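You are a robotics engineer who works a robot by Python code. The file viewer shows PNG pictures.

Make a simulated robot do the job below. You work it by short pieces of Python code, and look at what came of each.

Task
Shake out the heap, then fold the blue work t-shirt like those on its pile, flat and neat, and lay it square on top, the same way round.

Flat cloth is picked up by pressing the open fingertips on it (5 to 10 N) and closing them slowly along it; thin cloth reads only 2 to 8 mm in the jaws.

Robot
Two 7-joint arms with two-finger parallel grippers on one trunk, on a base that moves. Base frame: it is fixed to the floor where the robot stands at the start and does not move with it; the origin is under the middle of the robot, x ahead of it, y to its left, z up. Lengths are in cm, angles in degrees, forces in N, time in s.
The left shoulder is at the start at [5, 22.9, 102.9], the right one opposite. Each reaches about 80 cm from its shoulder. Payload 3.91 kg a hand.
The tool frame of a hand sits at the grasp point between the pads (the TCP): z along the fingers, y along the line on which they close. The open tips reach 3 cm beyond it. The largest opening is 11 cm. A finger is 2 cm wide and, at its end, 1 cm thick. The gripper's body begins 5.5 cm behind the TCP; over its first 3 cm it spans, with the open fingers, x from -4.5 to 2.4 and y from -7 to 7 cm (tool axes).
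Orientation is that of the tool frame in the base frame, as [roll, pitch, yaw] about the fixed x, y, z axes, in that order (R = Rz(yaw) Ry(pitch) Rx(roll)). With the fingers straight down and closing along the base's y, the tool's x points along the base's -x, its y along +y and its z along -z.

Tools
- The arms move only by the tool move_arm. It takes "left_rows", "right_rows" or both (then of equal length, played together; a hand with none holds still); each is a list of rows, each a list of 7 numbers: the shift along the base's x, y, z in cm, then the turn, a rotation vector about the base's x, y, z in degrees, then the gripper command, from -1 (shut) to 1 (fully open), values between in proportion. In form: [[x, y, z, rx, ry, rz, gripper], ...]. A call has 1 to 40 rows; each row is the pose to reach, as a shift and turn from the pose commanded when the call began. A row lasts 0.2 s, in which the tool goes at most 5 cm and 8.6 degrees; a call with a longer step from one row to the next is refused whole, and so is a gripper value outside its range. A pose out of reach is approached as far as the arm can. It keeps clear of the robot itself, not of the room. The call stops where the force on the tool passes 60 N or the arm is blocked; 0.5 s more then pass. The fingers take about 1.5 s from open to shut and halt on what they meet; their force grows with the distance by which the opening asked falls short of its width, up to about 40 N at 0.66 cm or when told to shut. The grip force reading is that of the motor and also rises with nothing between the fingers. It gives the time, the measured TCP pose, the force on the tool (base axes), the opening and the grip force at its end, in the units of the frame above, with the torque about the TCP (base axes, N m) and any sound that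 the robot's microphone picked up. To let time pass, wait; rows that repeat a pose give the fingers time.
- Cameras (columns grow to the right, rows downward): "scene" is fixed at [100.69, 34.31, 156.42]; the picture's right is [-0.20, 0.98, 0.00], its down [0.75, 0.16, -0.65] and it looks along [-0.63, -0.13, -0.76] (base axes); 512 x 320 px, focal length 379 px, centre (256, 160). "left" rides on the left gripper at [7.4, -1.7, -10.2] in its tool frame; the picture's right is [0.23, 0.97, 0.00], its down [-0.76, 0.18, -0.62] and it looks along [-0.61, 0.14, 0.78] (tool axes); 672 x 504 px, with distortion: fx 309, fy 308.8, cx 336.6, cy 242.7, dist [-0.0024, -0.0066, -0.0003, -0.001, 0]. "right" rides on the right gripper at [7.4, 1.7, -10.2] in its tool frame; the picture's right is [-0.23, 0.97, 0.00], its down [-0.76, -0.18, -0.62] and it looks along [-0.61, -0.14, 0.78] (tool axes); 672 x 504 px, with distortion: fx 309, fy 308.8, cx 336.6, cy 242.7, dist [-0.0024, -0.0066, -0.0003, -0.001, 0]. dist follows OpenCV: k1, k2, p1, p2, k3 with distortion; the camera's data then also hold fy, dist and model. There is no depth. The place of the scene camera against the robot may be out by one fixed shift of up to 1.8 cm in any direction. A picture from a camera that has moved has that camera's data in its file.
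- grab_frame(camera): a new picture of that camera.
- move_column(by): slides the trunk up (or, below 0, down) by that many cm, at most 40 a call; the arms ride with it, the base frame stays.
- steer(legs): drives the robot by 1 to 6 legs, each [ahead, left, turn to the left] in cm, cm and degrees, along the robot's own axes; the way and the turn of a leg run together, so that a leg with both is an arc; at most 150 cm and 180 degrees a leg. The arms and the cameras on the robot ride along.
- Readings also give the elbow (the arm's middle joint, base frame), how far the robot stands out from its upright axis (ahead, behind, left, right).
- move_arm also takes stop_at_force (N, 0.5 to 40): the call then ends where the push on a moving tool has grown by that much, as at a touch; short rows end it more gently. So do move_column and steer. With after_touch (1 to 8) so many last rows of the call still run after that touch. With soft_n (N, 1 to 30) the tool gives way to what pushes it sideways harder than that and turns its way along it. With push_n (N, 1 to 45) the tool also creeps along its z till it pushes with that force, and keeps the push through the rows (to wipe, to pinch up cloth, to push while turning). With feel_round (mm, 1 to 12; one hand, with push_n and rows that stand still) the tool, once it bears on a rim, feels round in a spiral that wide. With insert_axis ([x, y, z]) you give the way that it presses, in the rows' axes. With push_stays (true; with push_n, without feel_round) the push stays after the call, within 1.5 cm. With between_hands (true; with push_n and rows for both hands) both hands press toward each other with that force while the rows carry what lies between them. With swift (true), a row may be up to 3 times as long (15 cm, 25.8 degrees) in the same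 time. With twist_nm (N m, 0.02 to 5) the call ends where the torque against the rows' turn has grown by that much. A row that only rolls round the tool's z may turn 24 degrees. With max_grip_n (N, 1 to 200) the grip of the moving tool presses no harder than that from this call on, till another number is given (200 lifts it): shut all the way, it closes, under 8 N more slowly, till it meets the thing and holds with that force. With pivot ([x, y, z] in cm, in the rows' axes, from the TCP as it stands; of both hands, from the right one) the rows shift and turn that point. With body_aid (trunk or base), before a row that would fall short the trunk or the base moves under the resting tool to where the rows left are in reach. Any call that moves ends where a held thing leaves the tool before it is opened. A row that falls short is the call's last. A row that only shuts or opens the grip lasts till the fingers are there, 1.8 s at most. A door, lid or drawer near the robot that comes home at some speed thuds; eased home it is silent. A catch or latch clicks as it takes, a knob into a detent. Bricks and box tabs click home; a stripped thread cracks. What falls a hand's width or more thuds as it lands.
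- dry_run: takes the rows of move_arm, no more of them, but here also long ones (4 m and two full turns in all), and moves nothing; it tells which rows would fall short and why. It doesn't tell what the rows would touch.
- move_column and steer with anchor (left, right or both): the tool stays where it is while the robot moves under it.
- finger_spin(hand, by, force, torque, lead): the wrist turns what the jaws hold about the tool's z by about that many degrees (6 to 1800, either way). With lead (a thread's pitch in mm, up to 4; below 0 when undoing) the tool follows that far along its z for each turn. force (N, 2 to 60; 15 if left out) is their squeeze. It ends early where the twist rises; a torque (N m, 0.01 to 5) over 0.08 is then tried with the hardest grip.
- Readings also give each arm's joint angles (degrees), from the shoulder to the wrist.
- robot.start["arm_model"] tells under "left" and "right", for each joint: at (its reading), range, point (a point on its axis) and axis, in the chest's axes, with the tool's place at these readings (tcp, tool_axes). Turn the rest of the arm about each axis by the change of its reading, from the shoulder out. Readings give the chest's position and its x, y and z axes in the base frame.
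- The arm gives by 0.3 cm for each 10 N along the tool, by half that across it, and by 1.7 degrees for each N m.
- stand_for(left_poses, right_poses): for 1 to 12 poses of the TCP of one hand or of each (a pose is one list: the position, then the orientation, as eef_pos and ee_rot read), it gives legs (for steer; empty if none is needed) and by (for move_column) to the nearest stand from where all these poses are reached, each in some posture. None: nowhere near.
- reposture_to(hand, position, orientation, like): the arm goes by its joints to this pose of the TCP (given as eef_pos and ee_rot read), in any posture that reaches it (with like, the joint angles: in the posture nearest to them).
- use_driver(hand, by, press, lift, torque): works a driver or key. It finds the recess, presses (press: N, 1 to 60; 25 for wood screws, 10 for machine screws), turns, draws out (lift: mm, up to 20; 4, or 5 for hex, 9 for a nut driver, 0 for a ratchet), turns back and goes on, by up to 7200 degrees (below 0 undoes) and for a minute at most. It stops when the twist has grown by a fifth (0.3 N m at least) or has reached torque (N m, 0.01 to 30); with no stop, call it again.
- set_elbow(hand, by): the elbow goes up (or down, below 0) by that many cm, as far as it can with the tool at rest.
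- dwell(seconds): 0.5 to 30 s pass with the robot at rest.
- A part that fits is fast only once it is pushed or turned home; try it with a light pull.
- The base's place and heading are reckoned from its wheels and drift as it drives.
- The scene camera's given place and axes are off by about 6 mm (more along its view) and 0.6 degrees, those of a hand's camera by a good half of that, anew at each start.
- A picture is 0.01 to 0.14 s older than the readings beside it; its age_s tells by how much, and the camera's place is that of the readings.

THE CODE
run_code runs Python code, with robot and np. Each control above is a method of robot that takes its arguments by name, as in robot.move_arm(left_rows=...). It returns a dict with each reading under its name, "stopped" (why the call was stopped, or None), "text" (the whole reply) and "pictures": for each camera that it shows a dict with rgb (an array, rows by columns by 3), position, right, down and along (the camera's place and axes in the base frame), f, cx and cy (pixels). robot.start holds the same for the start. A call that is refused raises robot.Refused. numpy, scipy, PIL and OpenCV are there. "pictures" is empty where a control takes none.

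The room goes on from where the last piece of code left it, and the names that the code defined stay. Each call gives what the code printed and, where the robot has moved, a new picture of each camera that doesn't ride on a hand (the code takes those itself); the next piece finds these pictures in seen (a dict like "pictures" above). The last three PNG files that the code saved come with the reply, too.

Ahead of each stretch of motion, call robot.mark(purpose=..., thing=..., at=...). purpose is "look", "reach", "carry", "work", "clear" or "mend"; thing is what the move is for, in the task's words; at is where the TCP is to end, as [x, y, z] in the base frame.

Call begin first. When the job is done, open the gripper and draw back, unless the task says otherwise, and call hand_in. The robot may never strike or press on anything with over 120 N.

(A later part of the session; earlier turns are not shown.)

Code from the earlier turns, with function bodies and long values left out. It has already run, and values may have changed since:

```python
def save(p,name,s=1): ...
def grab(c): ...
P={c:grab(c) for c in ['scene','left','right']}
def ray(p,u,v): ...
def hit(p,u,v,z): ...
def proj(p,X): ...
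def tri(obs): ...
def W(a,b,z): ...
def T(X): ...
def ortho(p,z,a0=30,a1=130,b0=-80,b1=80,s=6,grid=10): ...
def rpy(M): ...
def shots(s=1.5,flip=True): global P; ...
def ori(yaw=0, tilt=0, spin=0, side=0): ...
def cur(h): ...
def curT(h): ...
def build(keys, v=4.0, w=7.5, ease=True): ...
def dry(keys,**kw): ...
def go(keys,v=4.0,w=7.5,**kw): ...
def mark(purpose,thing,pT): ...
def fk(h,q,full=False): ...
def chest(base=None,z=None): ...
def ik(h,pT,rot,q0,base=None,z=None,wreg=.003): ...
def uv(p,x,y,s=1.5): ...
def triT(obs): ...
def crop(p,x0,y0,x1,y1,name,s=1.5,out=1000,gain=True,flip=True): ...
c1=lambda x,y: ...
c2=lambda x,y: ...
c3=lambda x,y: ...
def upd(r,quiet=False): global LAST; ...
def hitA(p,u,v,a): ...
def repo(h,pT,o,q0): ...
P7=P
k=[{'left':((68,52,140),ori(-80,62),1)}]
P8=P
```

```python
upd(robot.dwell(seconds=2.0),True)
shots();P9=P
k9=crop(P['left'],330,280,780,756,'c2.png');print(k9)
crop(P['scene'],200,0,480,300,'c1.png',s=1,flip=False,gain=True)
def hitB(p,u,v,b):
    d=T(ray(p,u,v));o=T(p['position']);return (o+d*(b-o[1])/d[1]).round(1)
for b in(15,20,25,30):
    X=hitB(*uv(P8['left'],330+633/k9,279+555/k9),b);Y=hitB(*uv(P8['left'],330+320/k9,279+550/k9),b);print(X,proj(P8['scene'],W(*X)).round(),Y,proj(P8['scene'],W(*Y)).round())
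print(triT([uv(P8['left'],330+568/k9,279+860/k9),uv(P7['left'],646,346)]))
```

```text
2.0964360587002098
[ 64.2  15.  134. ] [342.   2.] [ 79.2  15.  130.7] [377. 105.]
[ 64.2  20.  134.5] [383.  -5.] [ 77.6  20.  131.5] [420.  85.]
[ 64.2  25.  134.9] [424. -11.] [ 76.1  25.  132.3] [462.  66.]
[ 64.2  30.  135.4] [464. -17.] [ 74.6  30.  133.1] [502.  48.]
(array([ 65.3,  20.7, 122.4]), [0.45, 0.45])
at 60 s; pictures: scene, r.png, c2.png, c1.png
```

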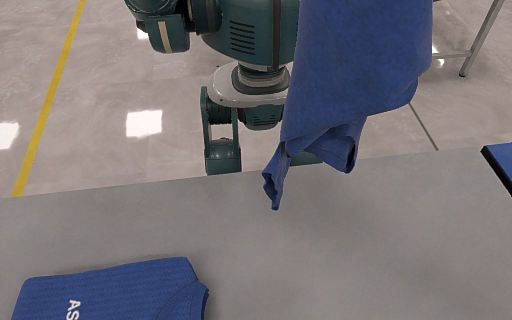

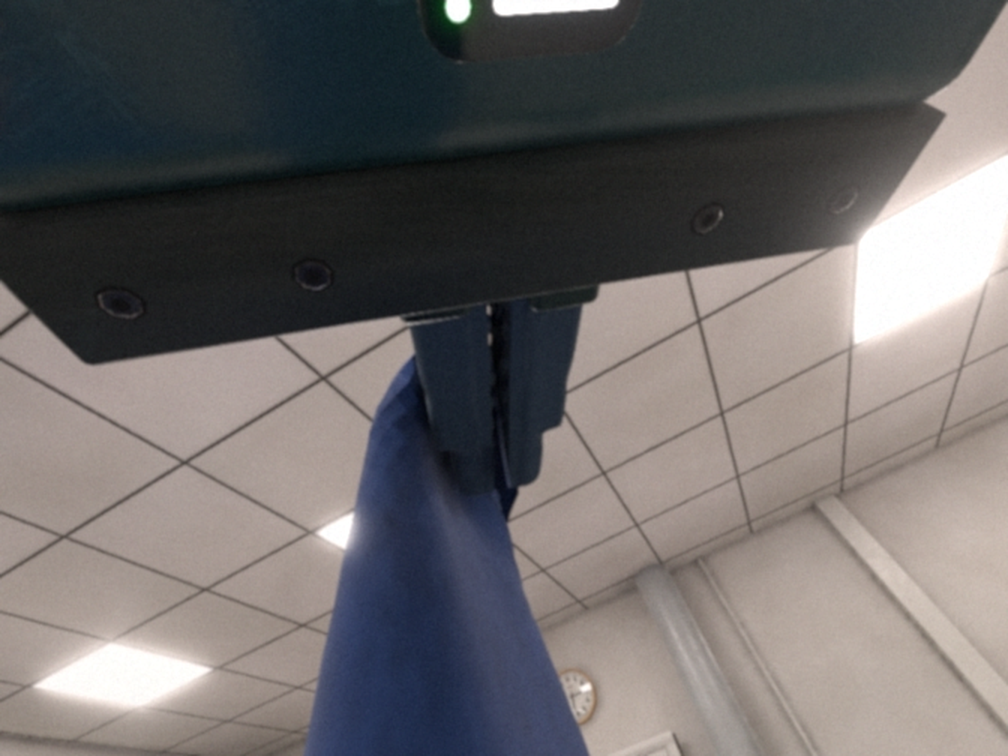

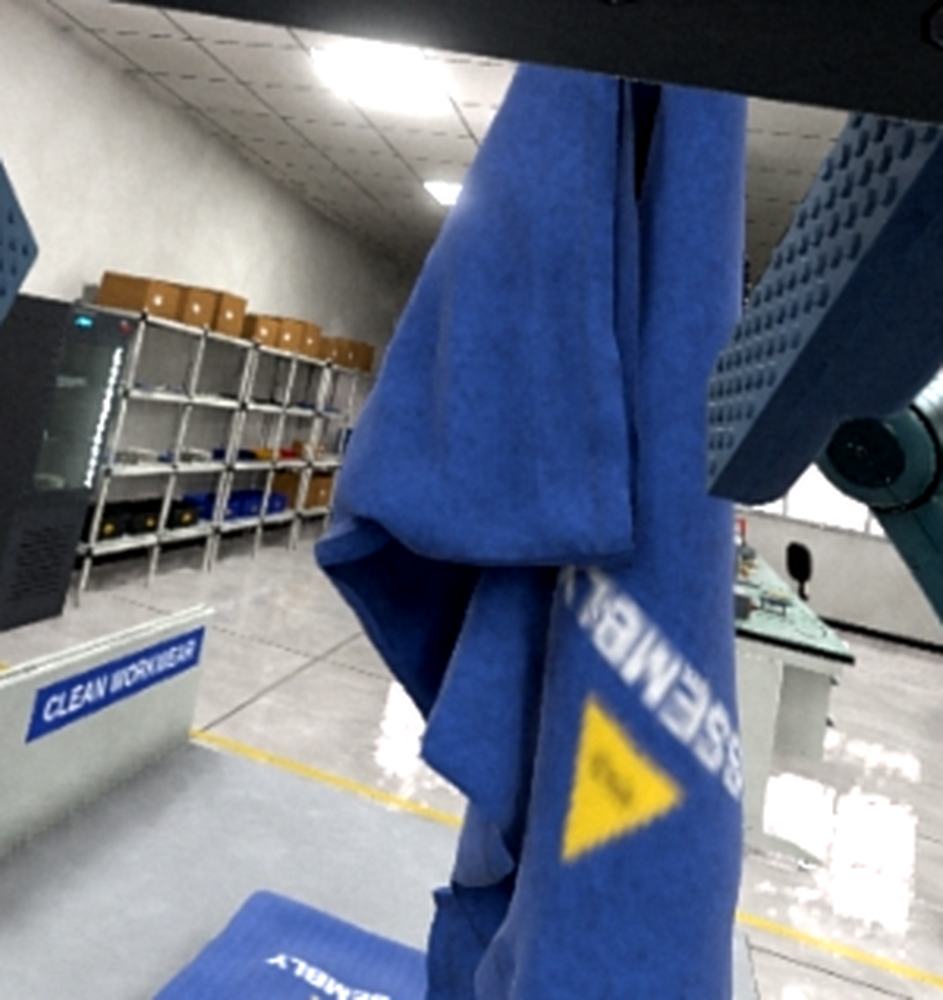

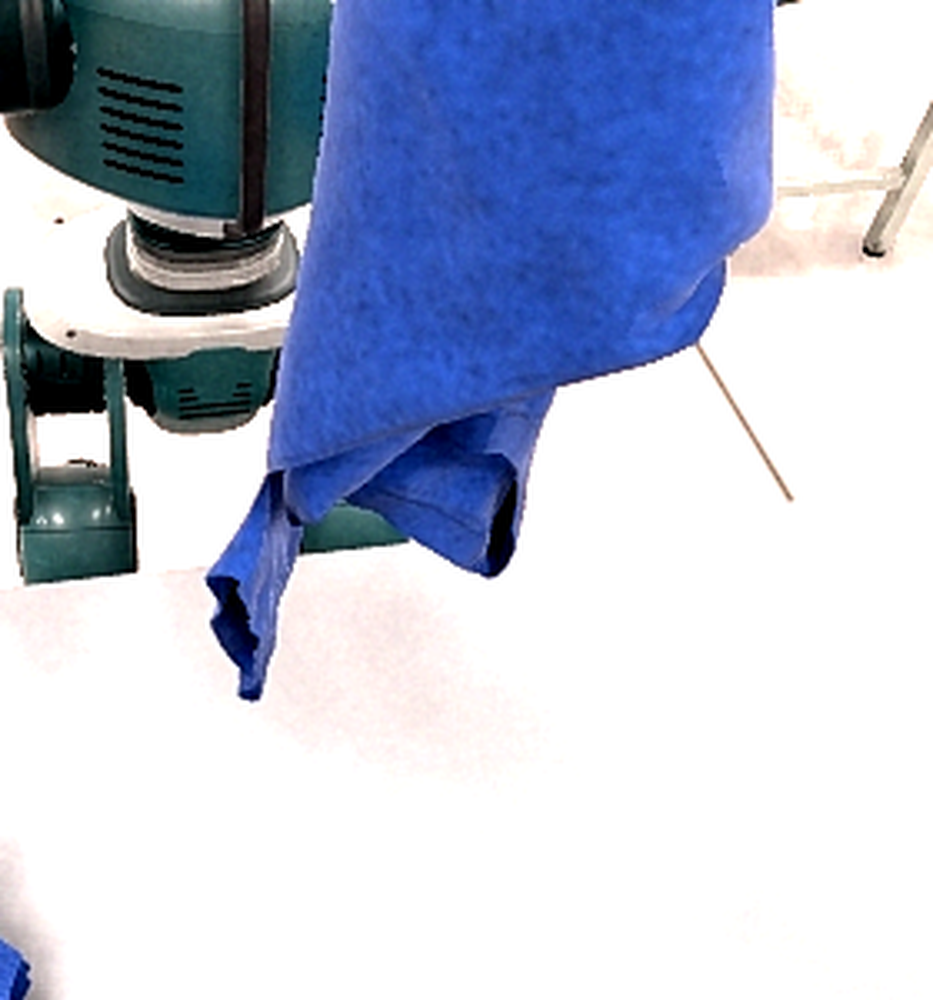

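```python
k=[{'right':((70,8,164),ori(-18,95),-1),'left':((62,33,130),ori(-48,68),0.0),'v':2.2,'w':4}]
dry(k)
```

```text
DRY: every row is in reach
at 60 s; pictures: scene
```

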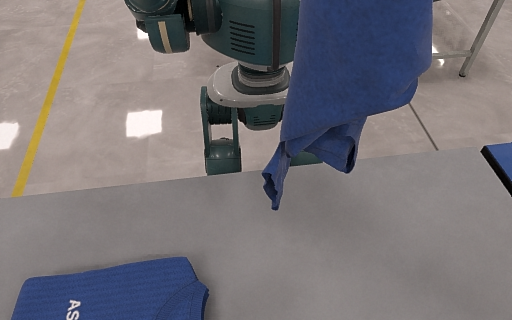

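```python
mark('reach','blue work t-shirt: other hem corner',(62,33,130))
go(k)
upd(robot.dwell(seconds=1.5),True)
shots();P10=P
crop(P['scene'],200,0,512,320,'c1.png',s=1,flip=False,gain=True)
```

```text
t 63.3 stopped None
  left T [ 62.  33. 130.] rpy [179.6, 68.2, 150.8] F [-0.3, -0.1, -0.3] gap 5.51 gf 0.0 J [121.9, 86.8, -76.5, 129.8, 117.9, -53.9, 5.6]
  right T [ 70.   8. 164.] rpy [3.4, 85.0, 5.0] F [0.0, -0.4, -1.7] gap 0.29 gf 39.8 J [139.0, -3.3, -59.7, 57.5, 24.0, -99.6, 47.6]
  base [25.9 11.6] 19.1 chest z 117.93
  > left joints allow a turn about the tool's z of: [170.0, -160.0]
  > right joints allow a turn about the tool's z of: [140.0, -230.0]
at 65 s; pictures: scene, l.png, r.png, c1.png
```

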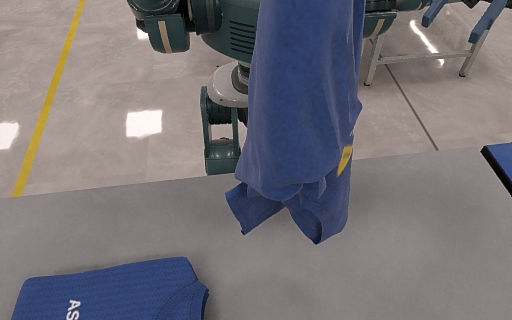

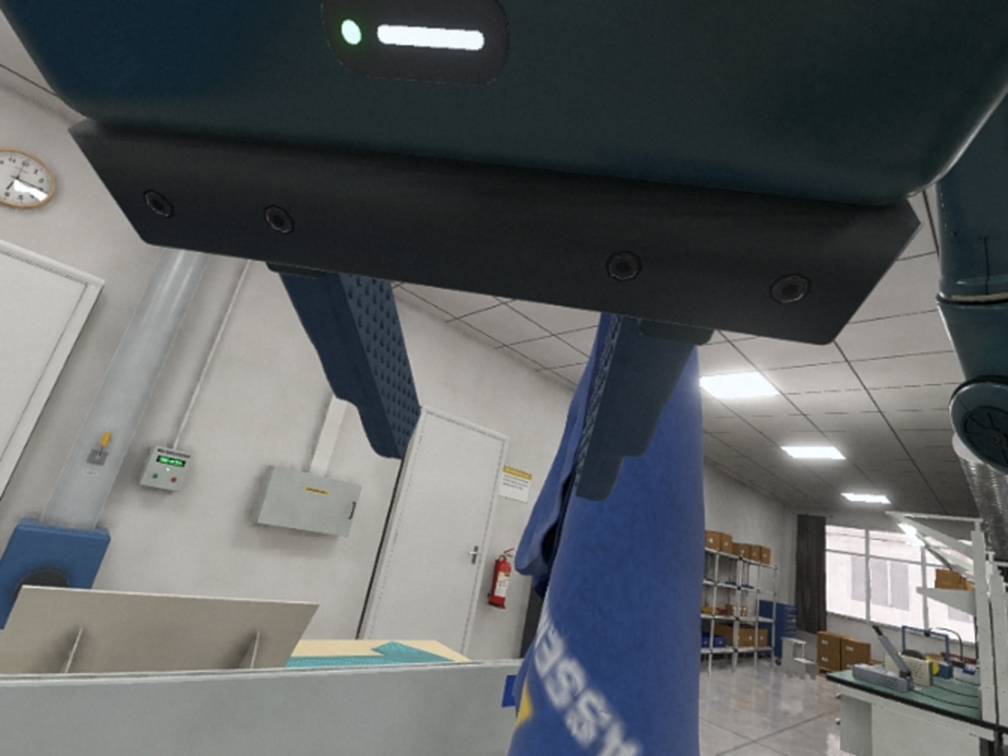

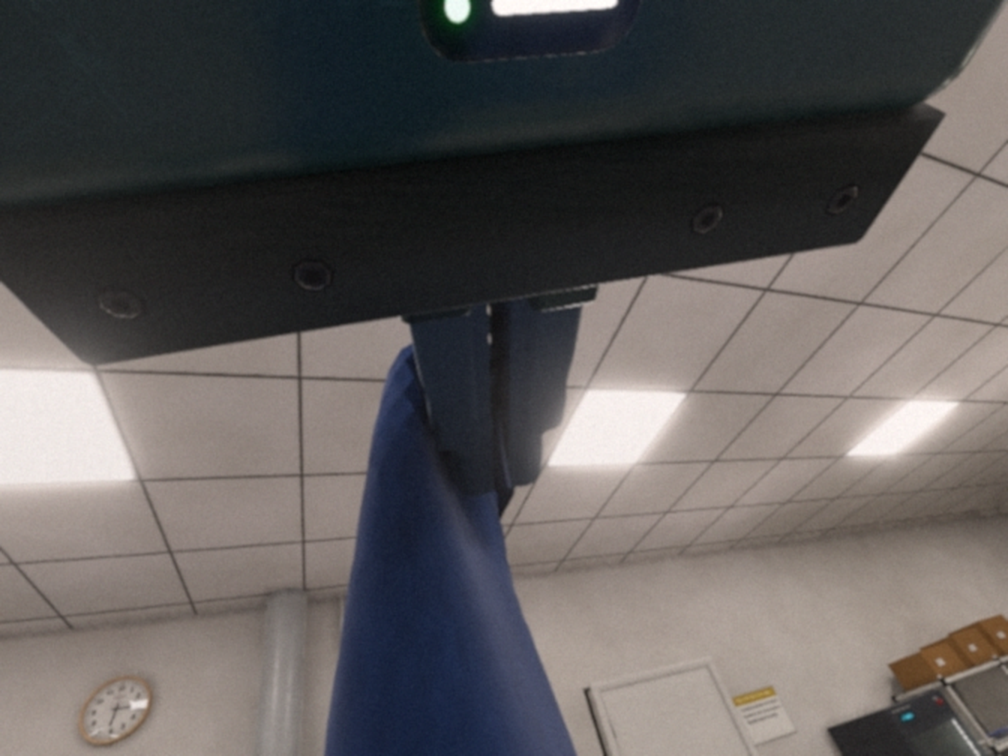

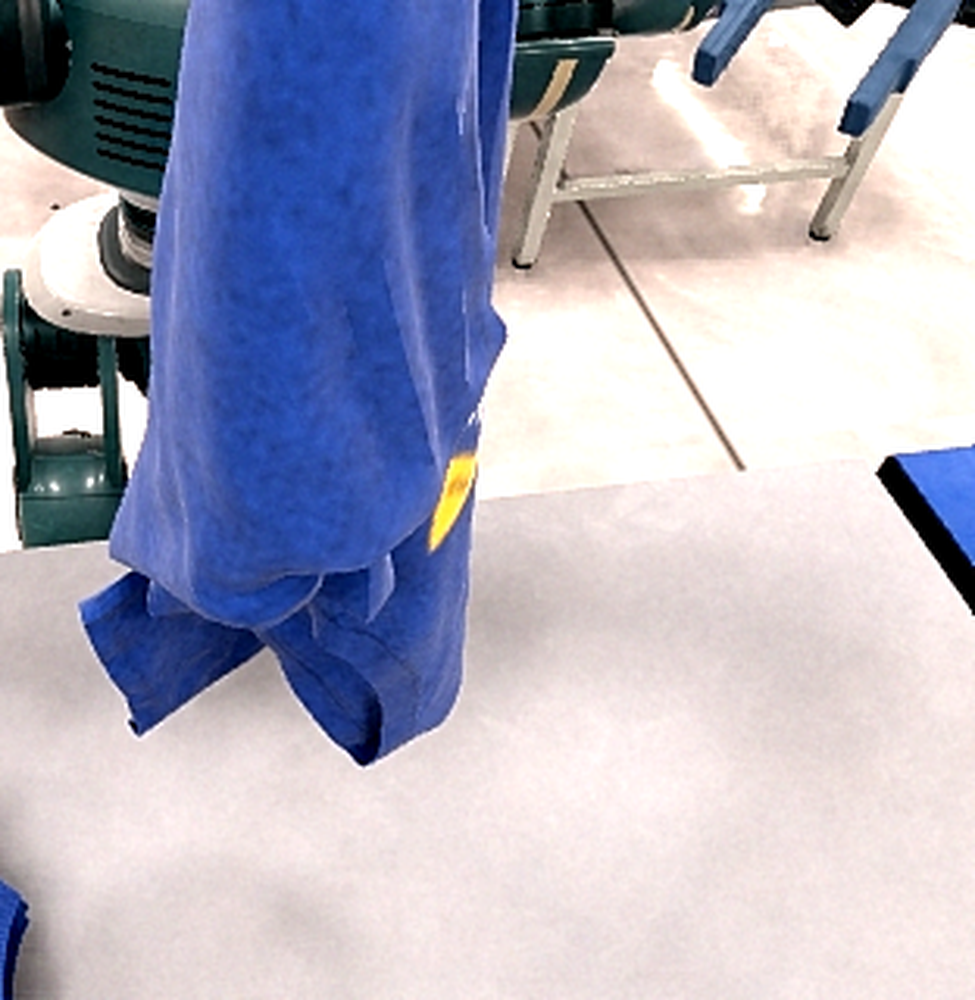

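```python
shots();P10=P
k=crop(P['left'],440,420,680,660,'c2.png');print(k)
k2=crop(P['scene'],320,50,400,150,'c1.png',s=1,flip=False,gain=True);print(k2)
print(triT([uv(P['left'],517,568),(P['scene'],362,105.6)]))
```

```text
4.166666666666667
10.0
(array([ 74.1,  17.2, 125. ]), [1.09, 1.09])
at 68 s; pictures: r.png, c2.png, c1.png
```

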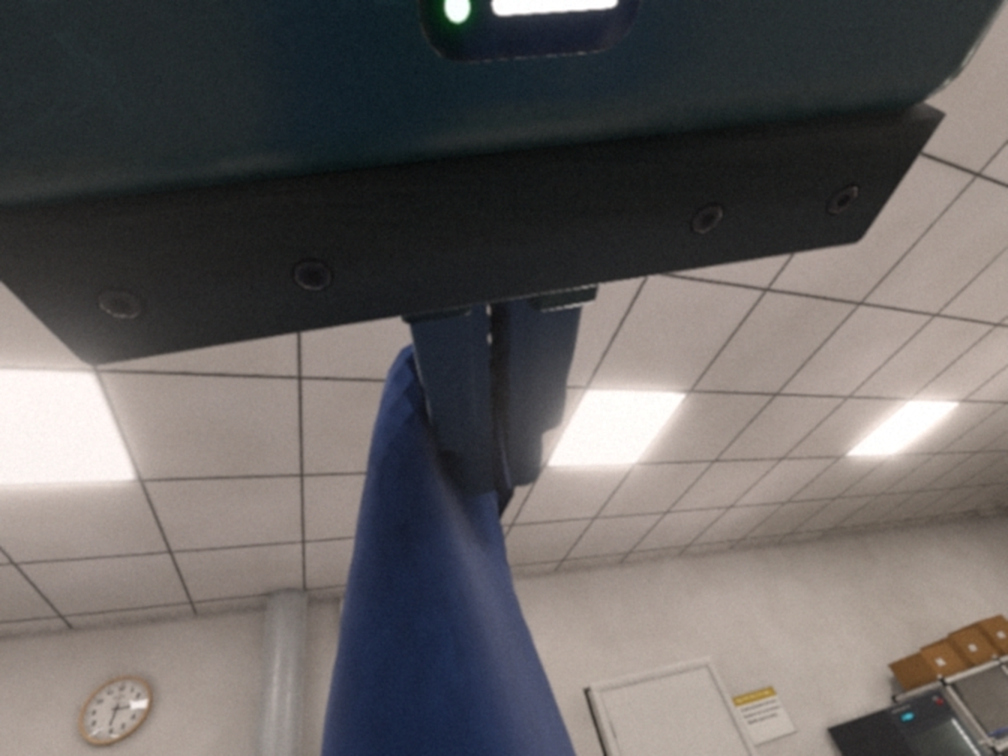

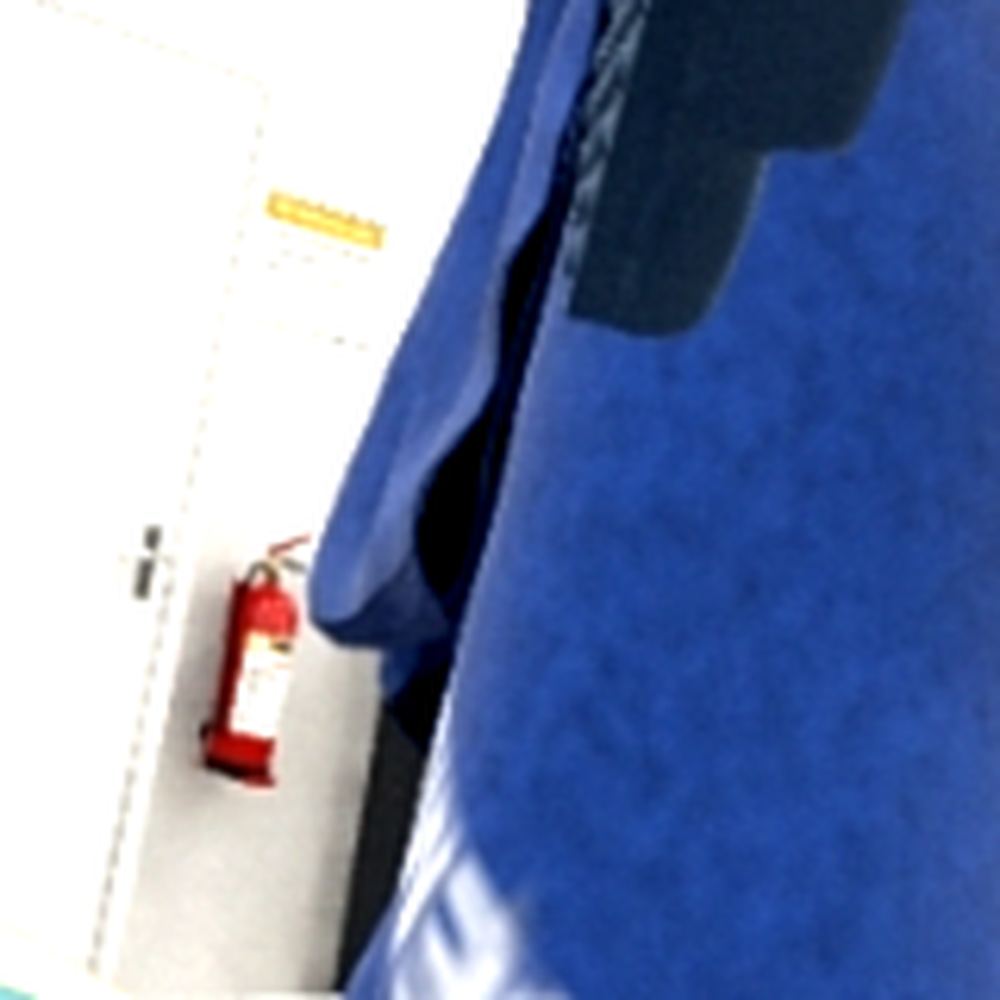

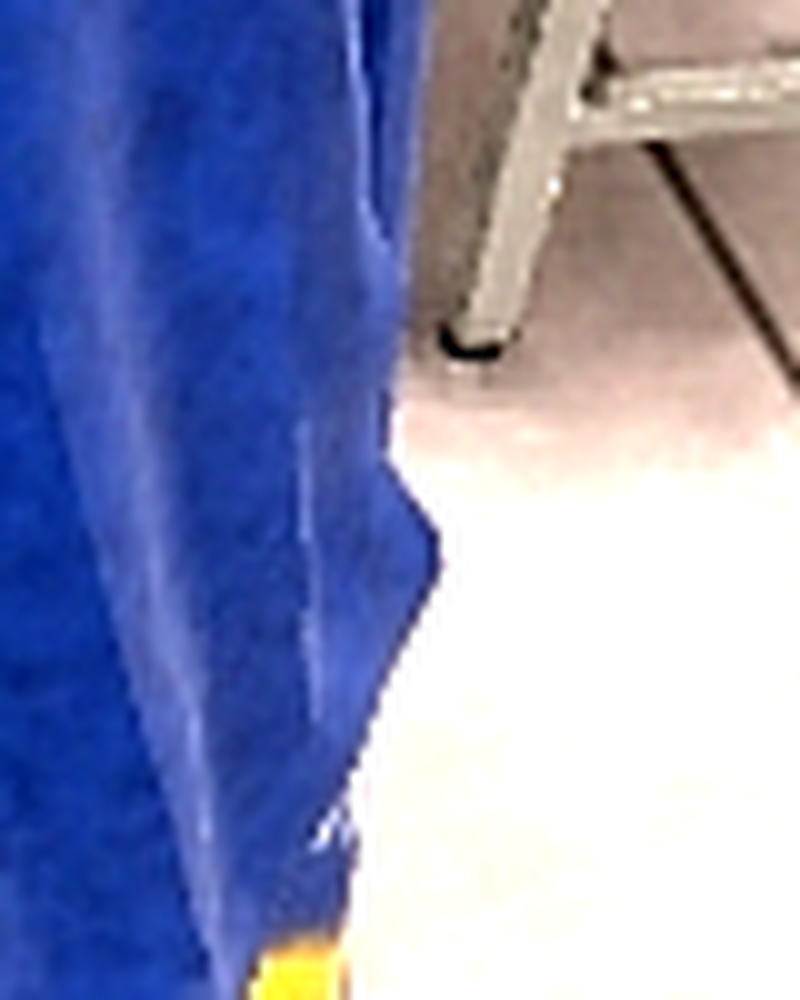

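```python
print(triT([uv(P['left'],516,569),(P['scene'],363.5,105.5)]))
mark('reach','blue work t-shirt: other hem corner',(74,17.5,127))
go([{'left':((69.3,23.2,127.8),ori(-50,78),-0.05),'v':3}])
shots();P11=P
k=crop(P['left'],340,330,700,690,'c2.png');print(k)
```

```text
(array([ 74. ,  17.4, 125. ]), [1.06, 1.06])
t 69.5 stopped None
  left T [ 69.4  23.2 127.7] rpy [-177.9, 77.7, 151.5] F [-0.3, 0.0, -0.3] gap 5.18 gf 0.0 J [115.3, 69.0, -87.6, 128.8, 86.7, -29.5, 27.4]
  right T [ 70.    8.1 164. ] rpy [3.3, 85.0, 4.9] F [0.1, -0.3, -0.9] gap 0.29 gf 40.2 J [138.9, -3.2, -59.8, 57.9, 23.9, -99.8, 47.7]
  base [25.9 11.6] 19.1 chest z 118.04
  > left joints allow a turn about the tool's z of: [200.0, -140.0]
2.777777777777778
at 70 s; pictures: scene, l.png, r.png, c2.png
```

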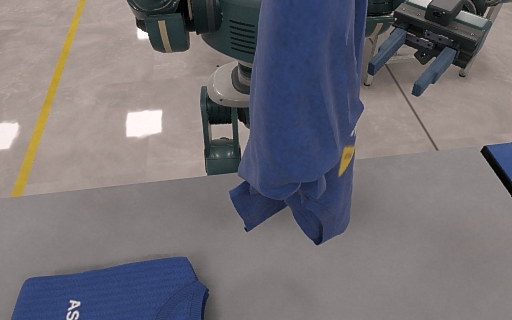

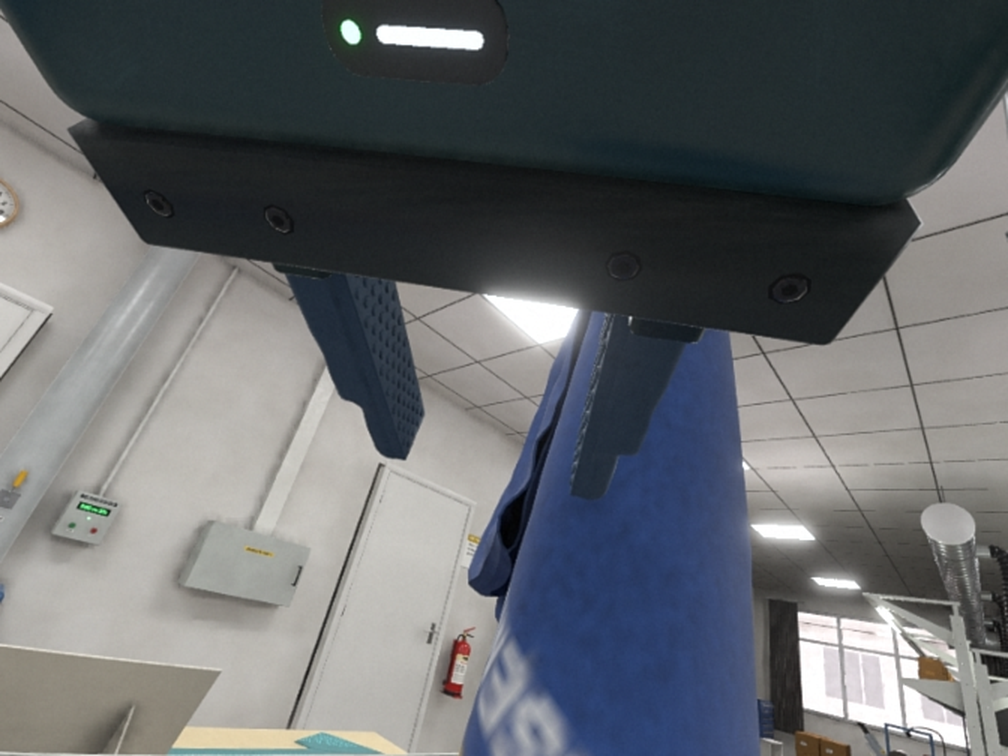

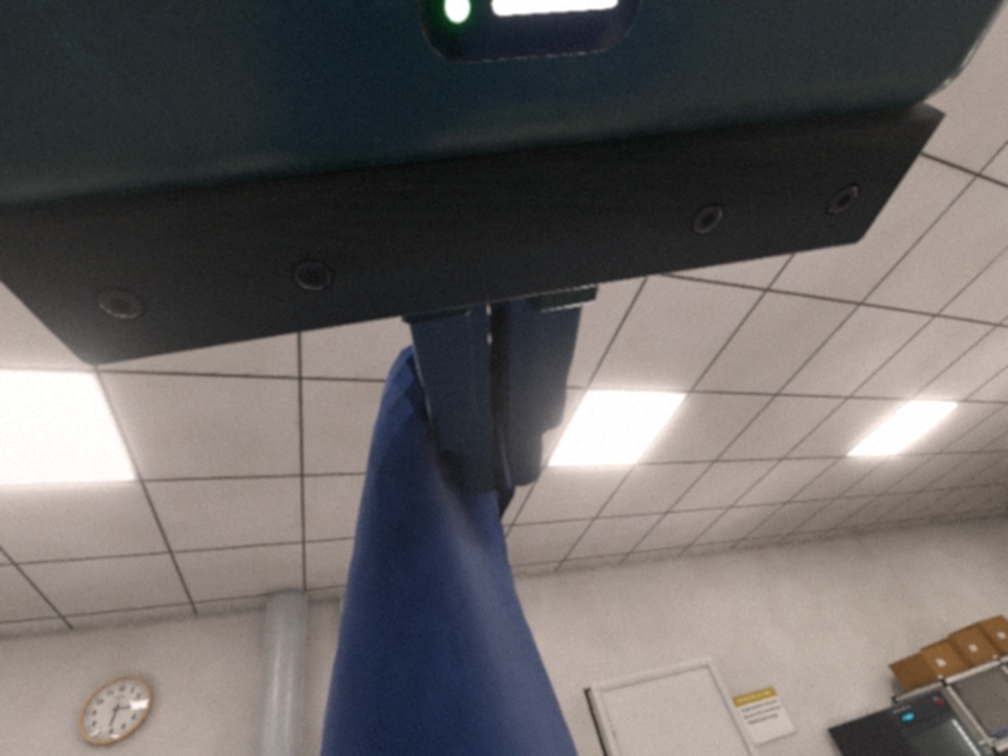

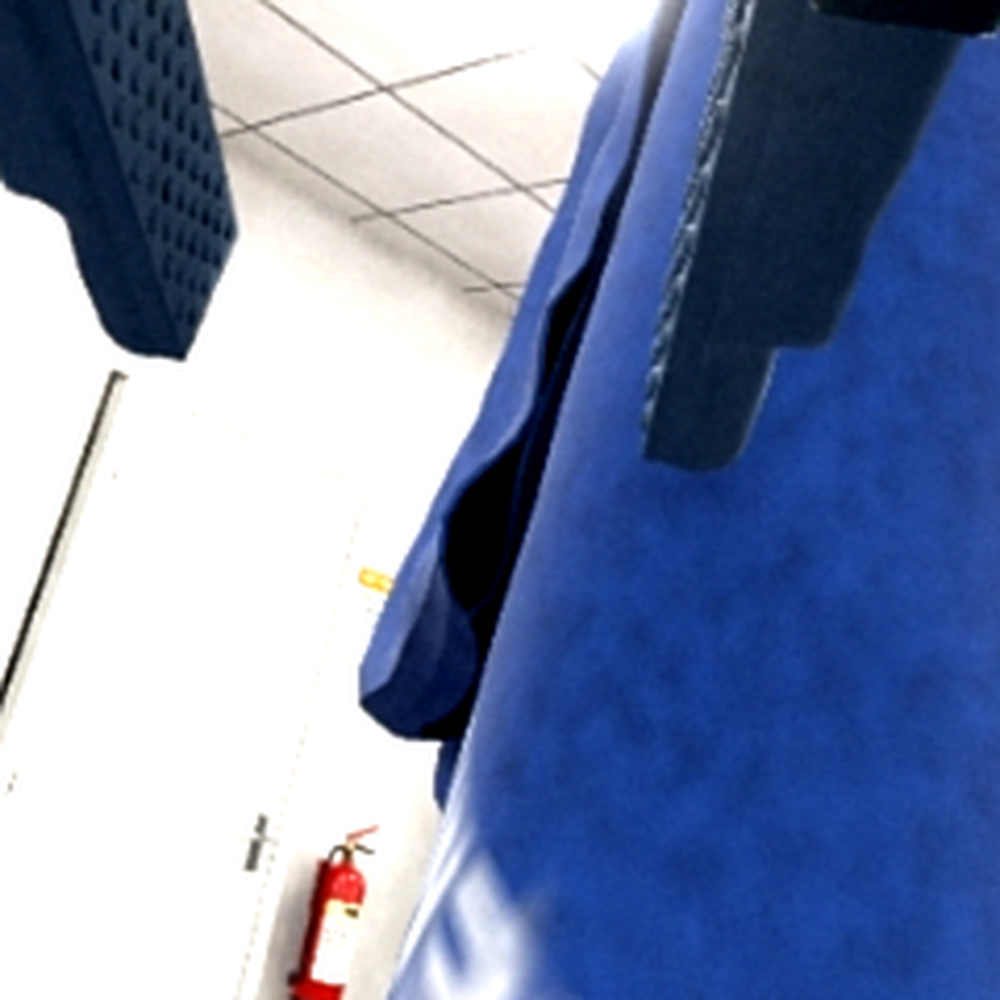

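```python
a=uv(P11['left'],509,549.6);b=uv(P10['left'],547,568)
for o in([a,b],[a,(P['scene'],364,107)],[uv(P11['left'],471,582),uv(P10['left'],516,569)],[uv(P11['left'],471,582),(P['scene'],364,107)],[uv(P11['left'],500,520),uv(P10['left'],540,543)]):
    X,e=triT(o);print(X,e,proj(P['scene'],W(*X)).round())
k2=crop(P['scene'],320,30,460,170,'c1.png',s=1,flip=False,gain=True);print(k2)
for h in('left',):
    p,q=cur(h)
    for y in(-2.6,2.6):
        X=p+q.apply([0,y,3]);print(T(X).round(1),proj(P['scene'],X).round())
```

```text
[ 72.9  17.6 125.1] [0.26, 0.26] [369. 104.]
[ 73.8  16.8 125.2] [0.24, 0.24] [366. 109.]
[ 80.   12.7 124. ] [0.08, 0.08] [346. 157.]
[ 73.1  18.  123.9] [1.02, 1.02] [371. 112.]
[ 74.7  16.6 126.4] [0.26, 0.26] [369. 107.]
7.142857142857143
[ 69.2  19.3 127.1] [376.  72.]
[ 73.2  22.6 127.1] [414.  90.]
at 70 s; pictures: c1.png
```

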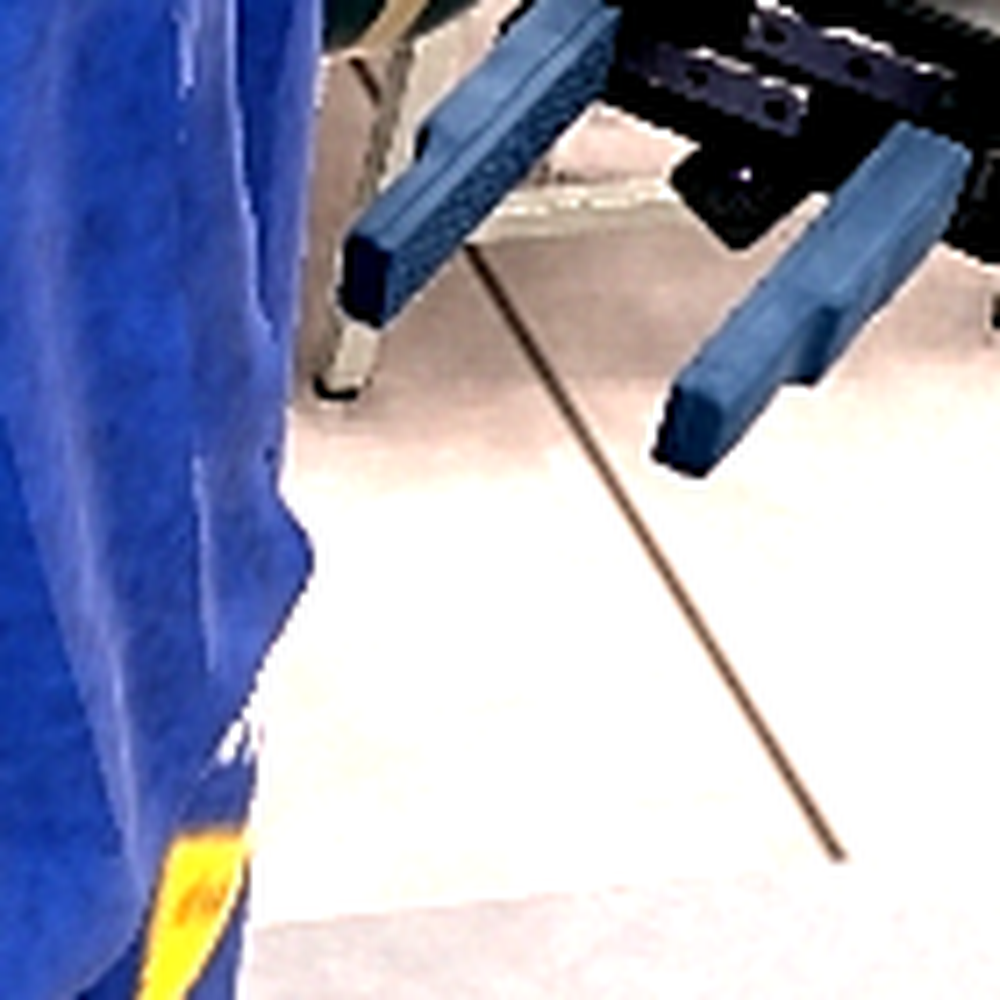

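```python
go([{'left':((71.3,20.2,126.9),ori(-46,80),-0.3),'v':2},{'left':((74.3,17.1,126.6),ori(-46,80),-0.3),'v':1.5}])
shots();P12=P
k2=crop(P['scene'],320,50,460,190,'c1.png',s=1,flip=False,gain=True)
k=crop(P['left'],340,300,700,660,'c2.png')
```

```text
t 72.0 stopped None
  left T [ 74.3  17.1 126.6] rpy [178.3, 80.3, 151.9] F [-0.1, -0.2, -0.4] gap 3.82 gf 0.0 J [110.0, 53.5, -88.4, 122.9, 54.4, -31.1, 55.4]
  right T [ 70.    8.1 164. ] rpy [3.3, 85.0, 4.9] F [-0.2, -0.5, -1.7] gap 0.29 gf 39.9 J [139.0, -3.3, -59.7, 57.6, 24.0, -99.7, 47.6]
  base [25.9 11.6] 19.1 chest z 117.97
  > left joints allow a turn about the tool's z of: [340.0, -180.0]
at 72 s; pictures: scene, r.png, c1.png, c2.png
```

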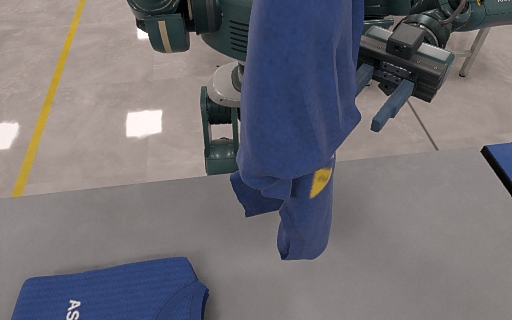

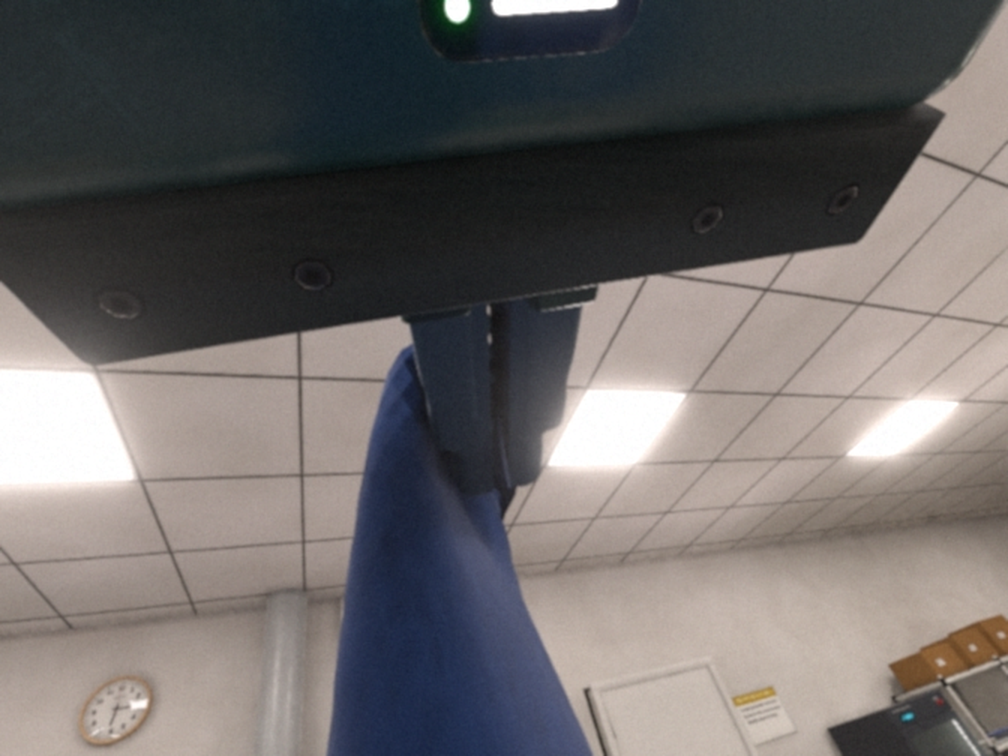

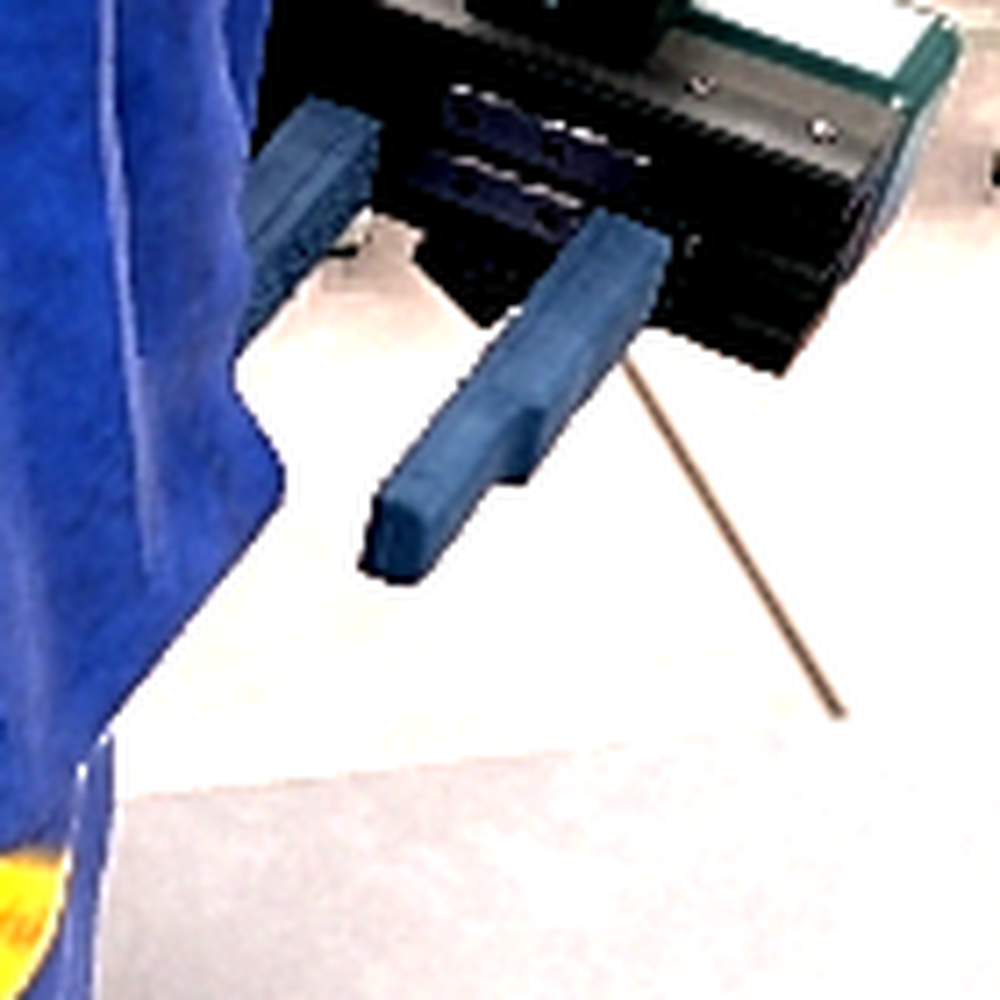

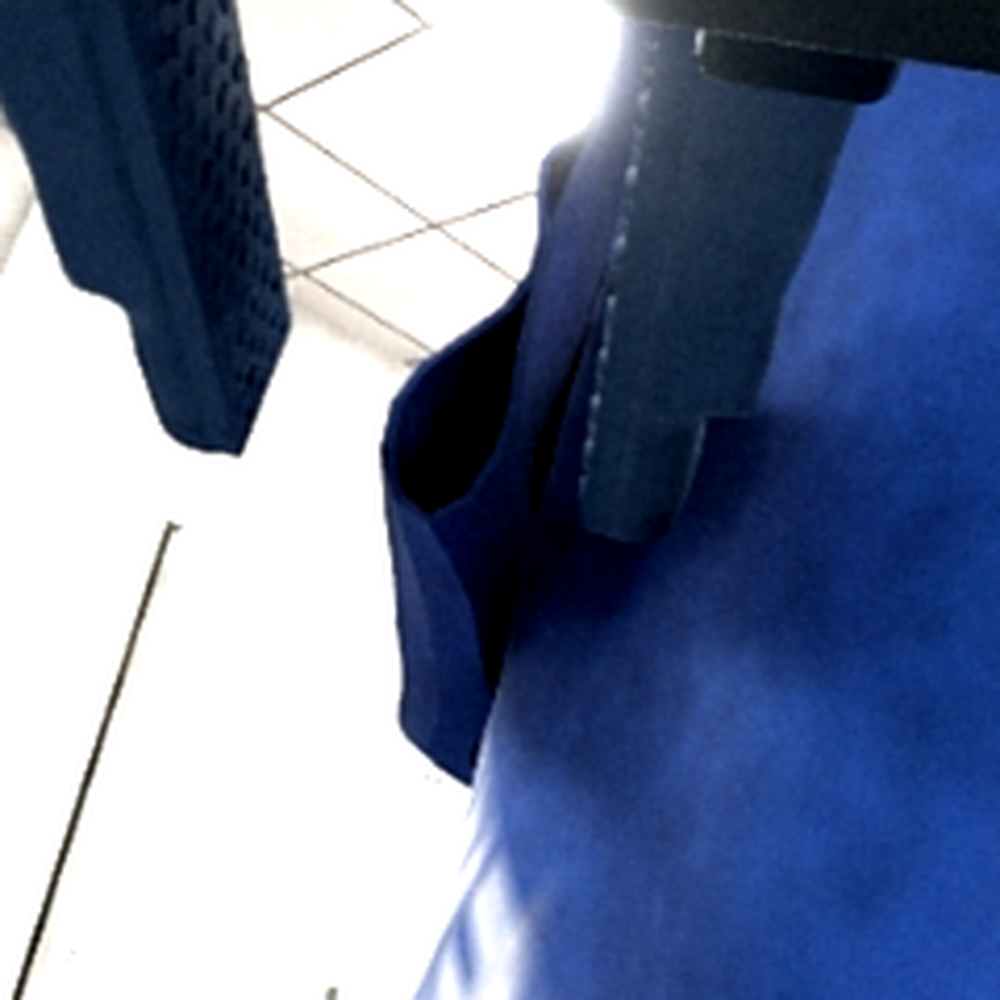

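```python
def tool(h,XT):
    p,q=cur(h);return q.inv().apply(W(*XT)-p).round(1)
shots();P12=P
k2=crop(P['scene'],320,50,460,190,'c1.png',s=1,flip=False,gain=True)
k=crop(P['left'],340,300,700,660,'c2.png')
for s in((358,117),(359.6,117)):
    X,e=triT([uv(P['left'],495.5,485.4),(P['scene'],*s)]);print(X,e,tool('left',X))
```

```text
[ 75.1  15.7 125. ] [0.24, 0.24] [ 1.3 -0.4  1.8]
[ 75.   15.9 124.9] [0.17, 0.17] [ 1.5 -0.3  1.6]
at 76 s; pictures: r.png, c1.png, c2.png
```

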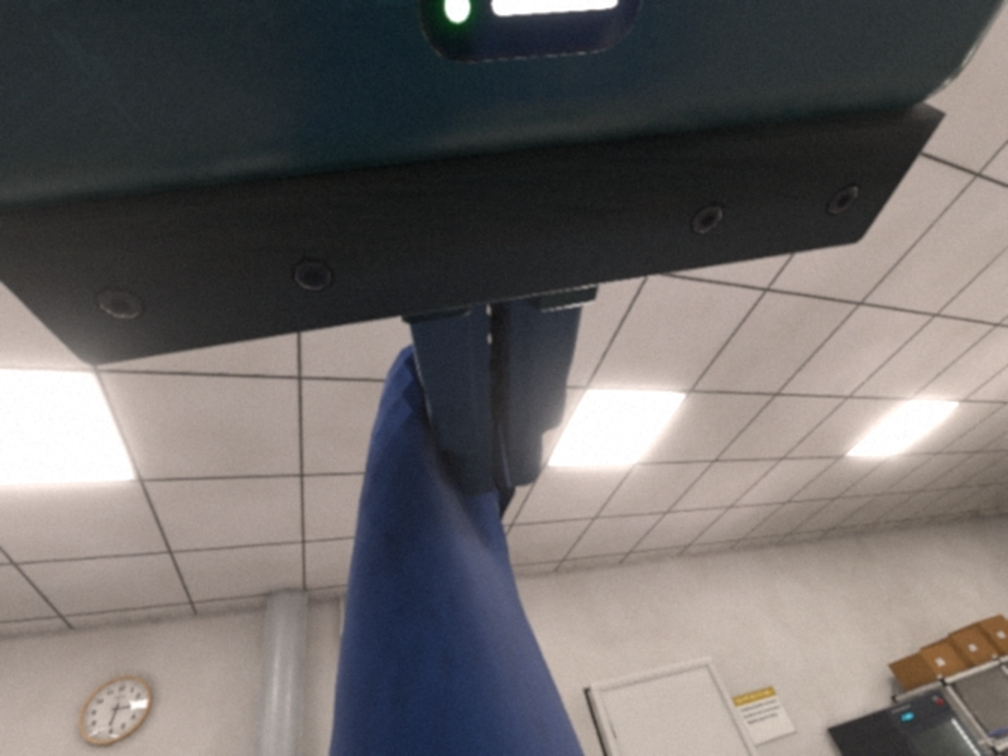

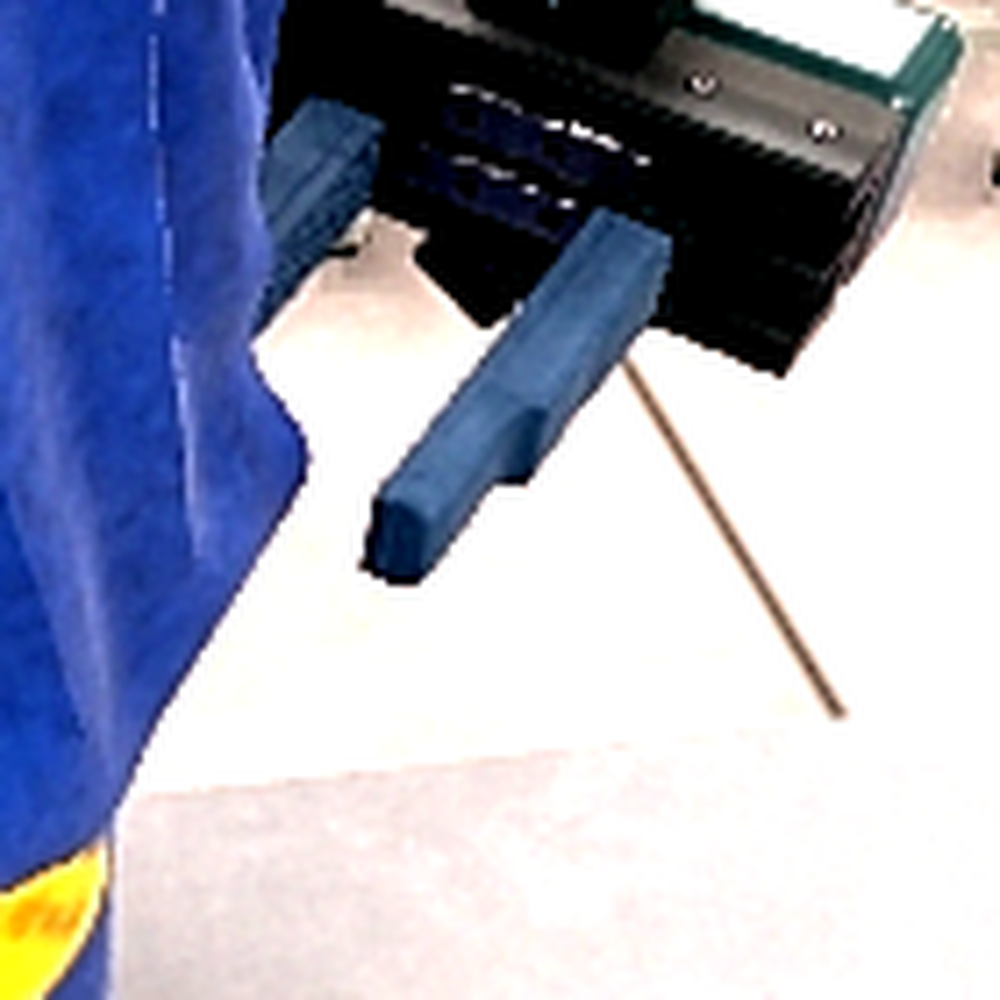

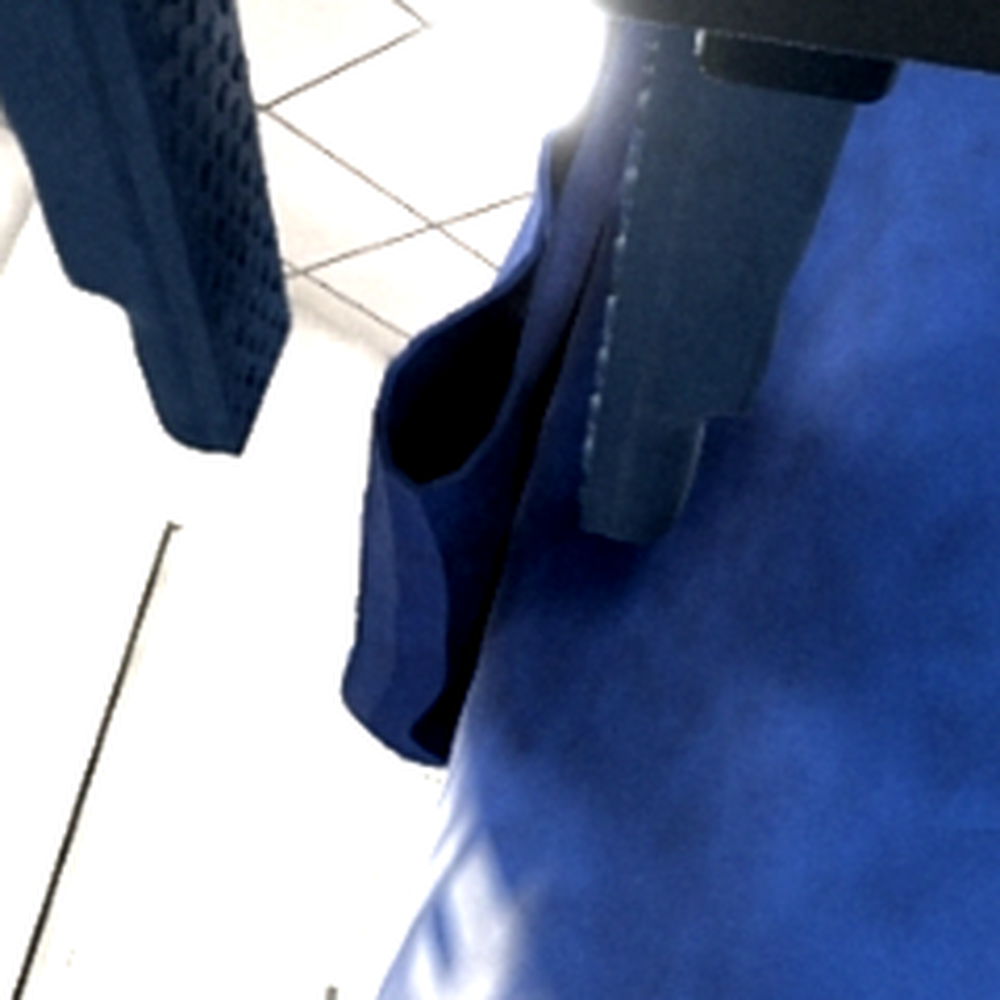

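```python
def toolpt(h,v):
    p,q=cur(h);return tuple(T(p+q.apply(v)))
go([{'left':(toolpt('left',[0.1,0.4,2.0]),None,-0.35),'v':1},{'left':(None,None,-1)}])
shots();
k2=crop(P['scene'],320,50,460,190,'c1.png',s=1,flip=False,gain=True)
k=crop(P['left'],340,300,700,660,'c2.png')
```

```text
t 77.5 stopped None
  left T [ 75.9  16.  126.2] rpy [178.6, 80.3, 152.1] F [-0.3, -0.4, -0.1] gap 0.25 gf 40.5 J [108.3, 50.4, -88.3, 119.5, 52.7, -30.5, 55.5]
  right T [ 70.    8.1 164. ] rpy [3.3, 85.0, 5.0] F [-0.1, -0.3, -1.6] gap 0.29 gf 39.9 J [139.0, -3.3, -59.7, 57.6, 24.0, -99.7, 47.6]
  base [25.9 11.6] 19.1 chest z 117.97
  > left joints allow a turn about the tool's z of: [340.0, -180.0]
at 78 s; pictures: scene, r.png, c1.png, c2.png
```

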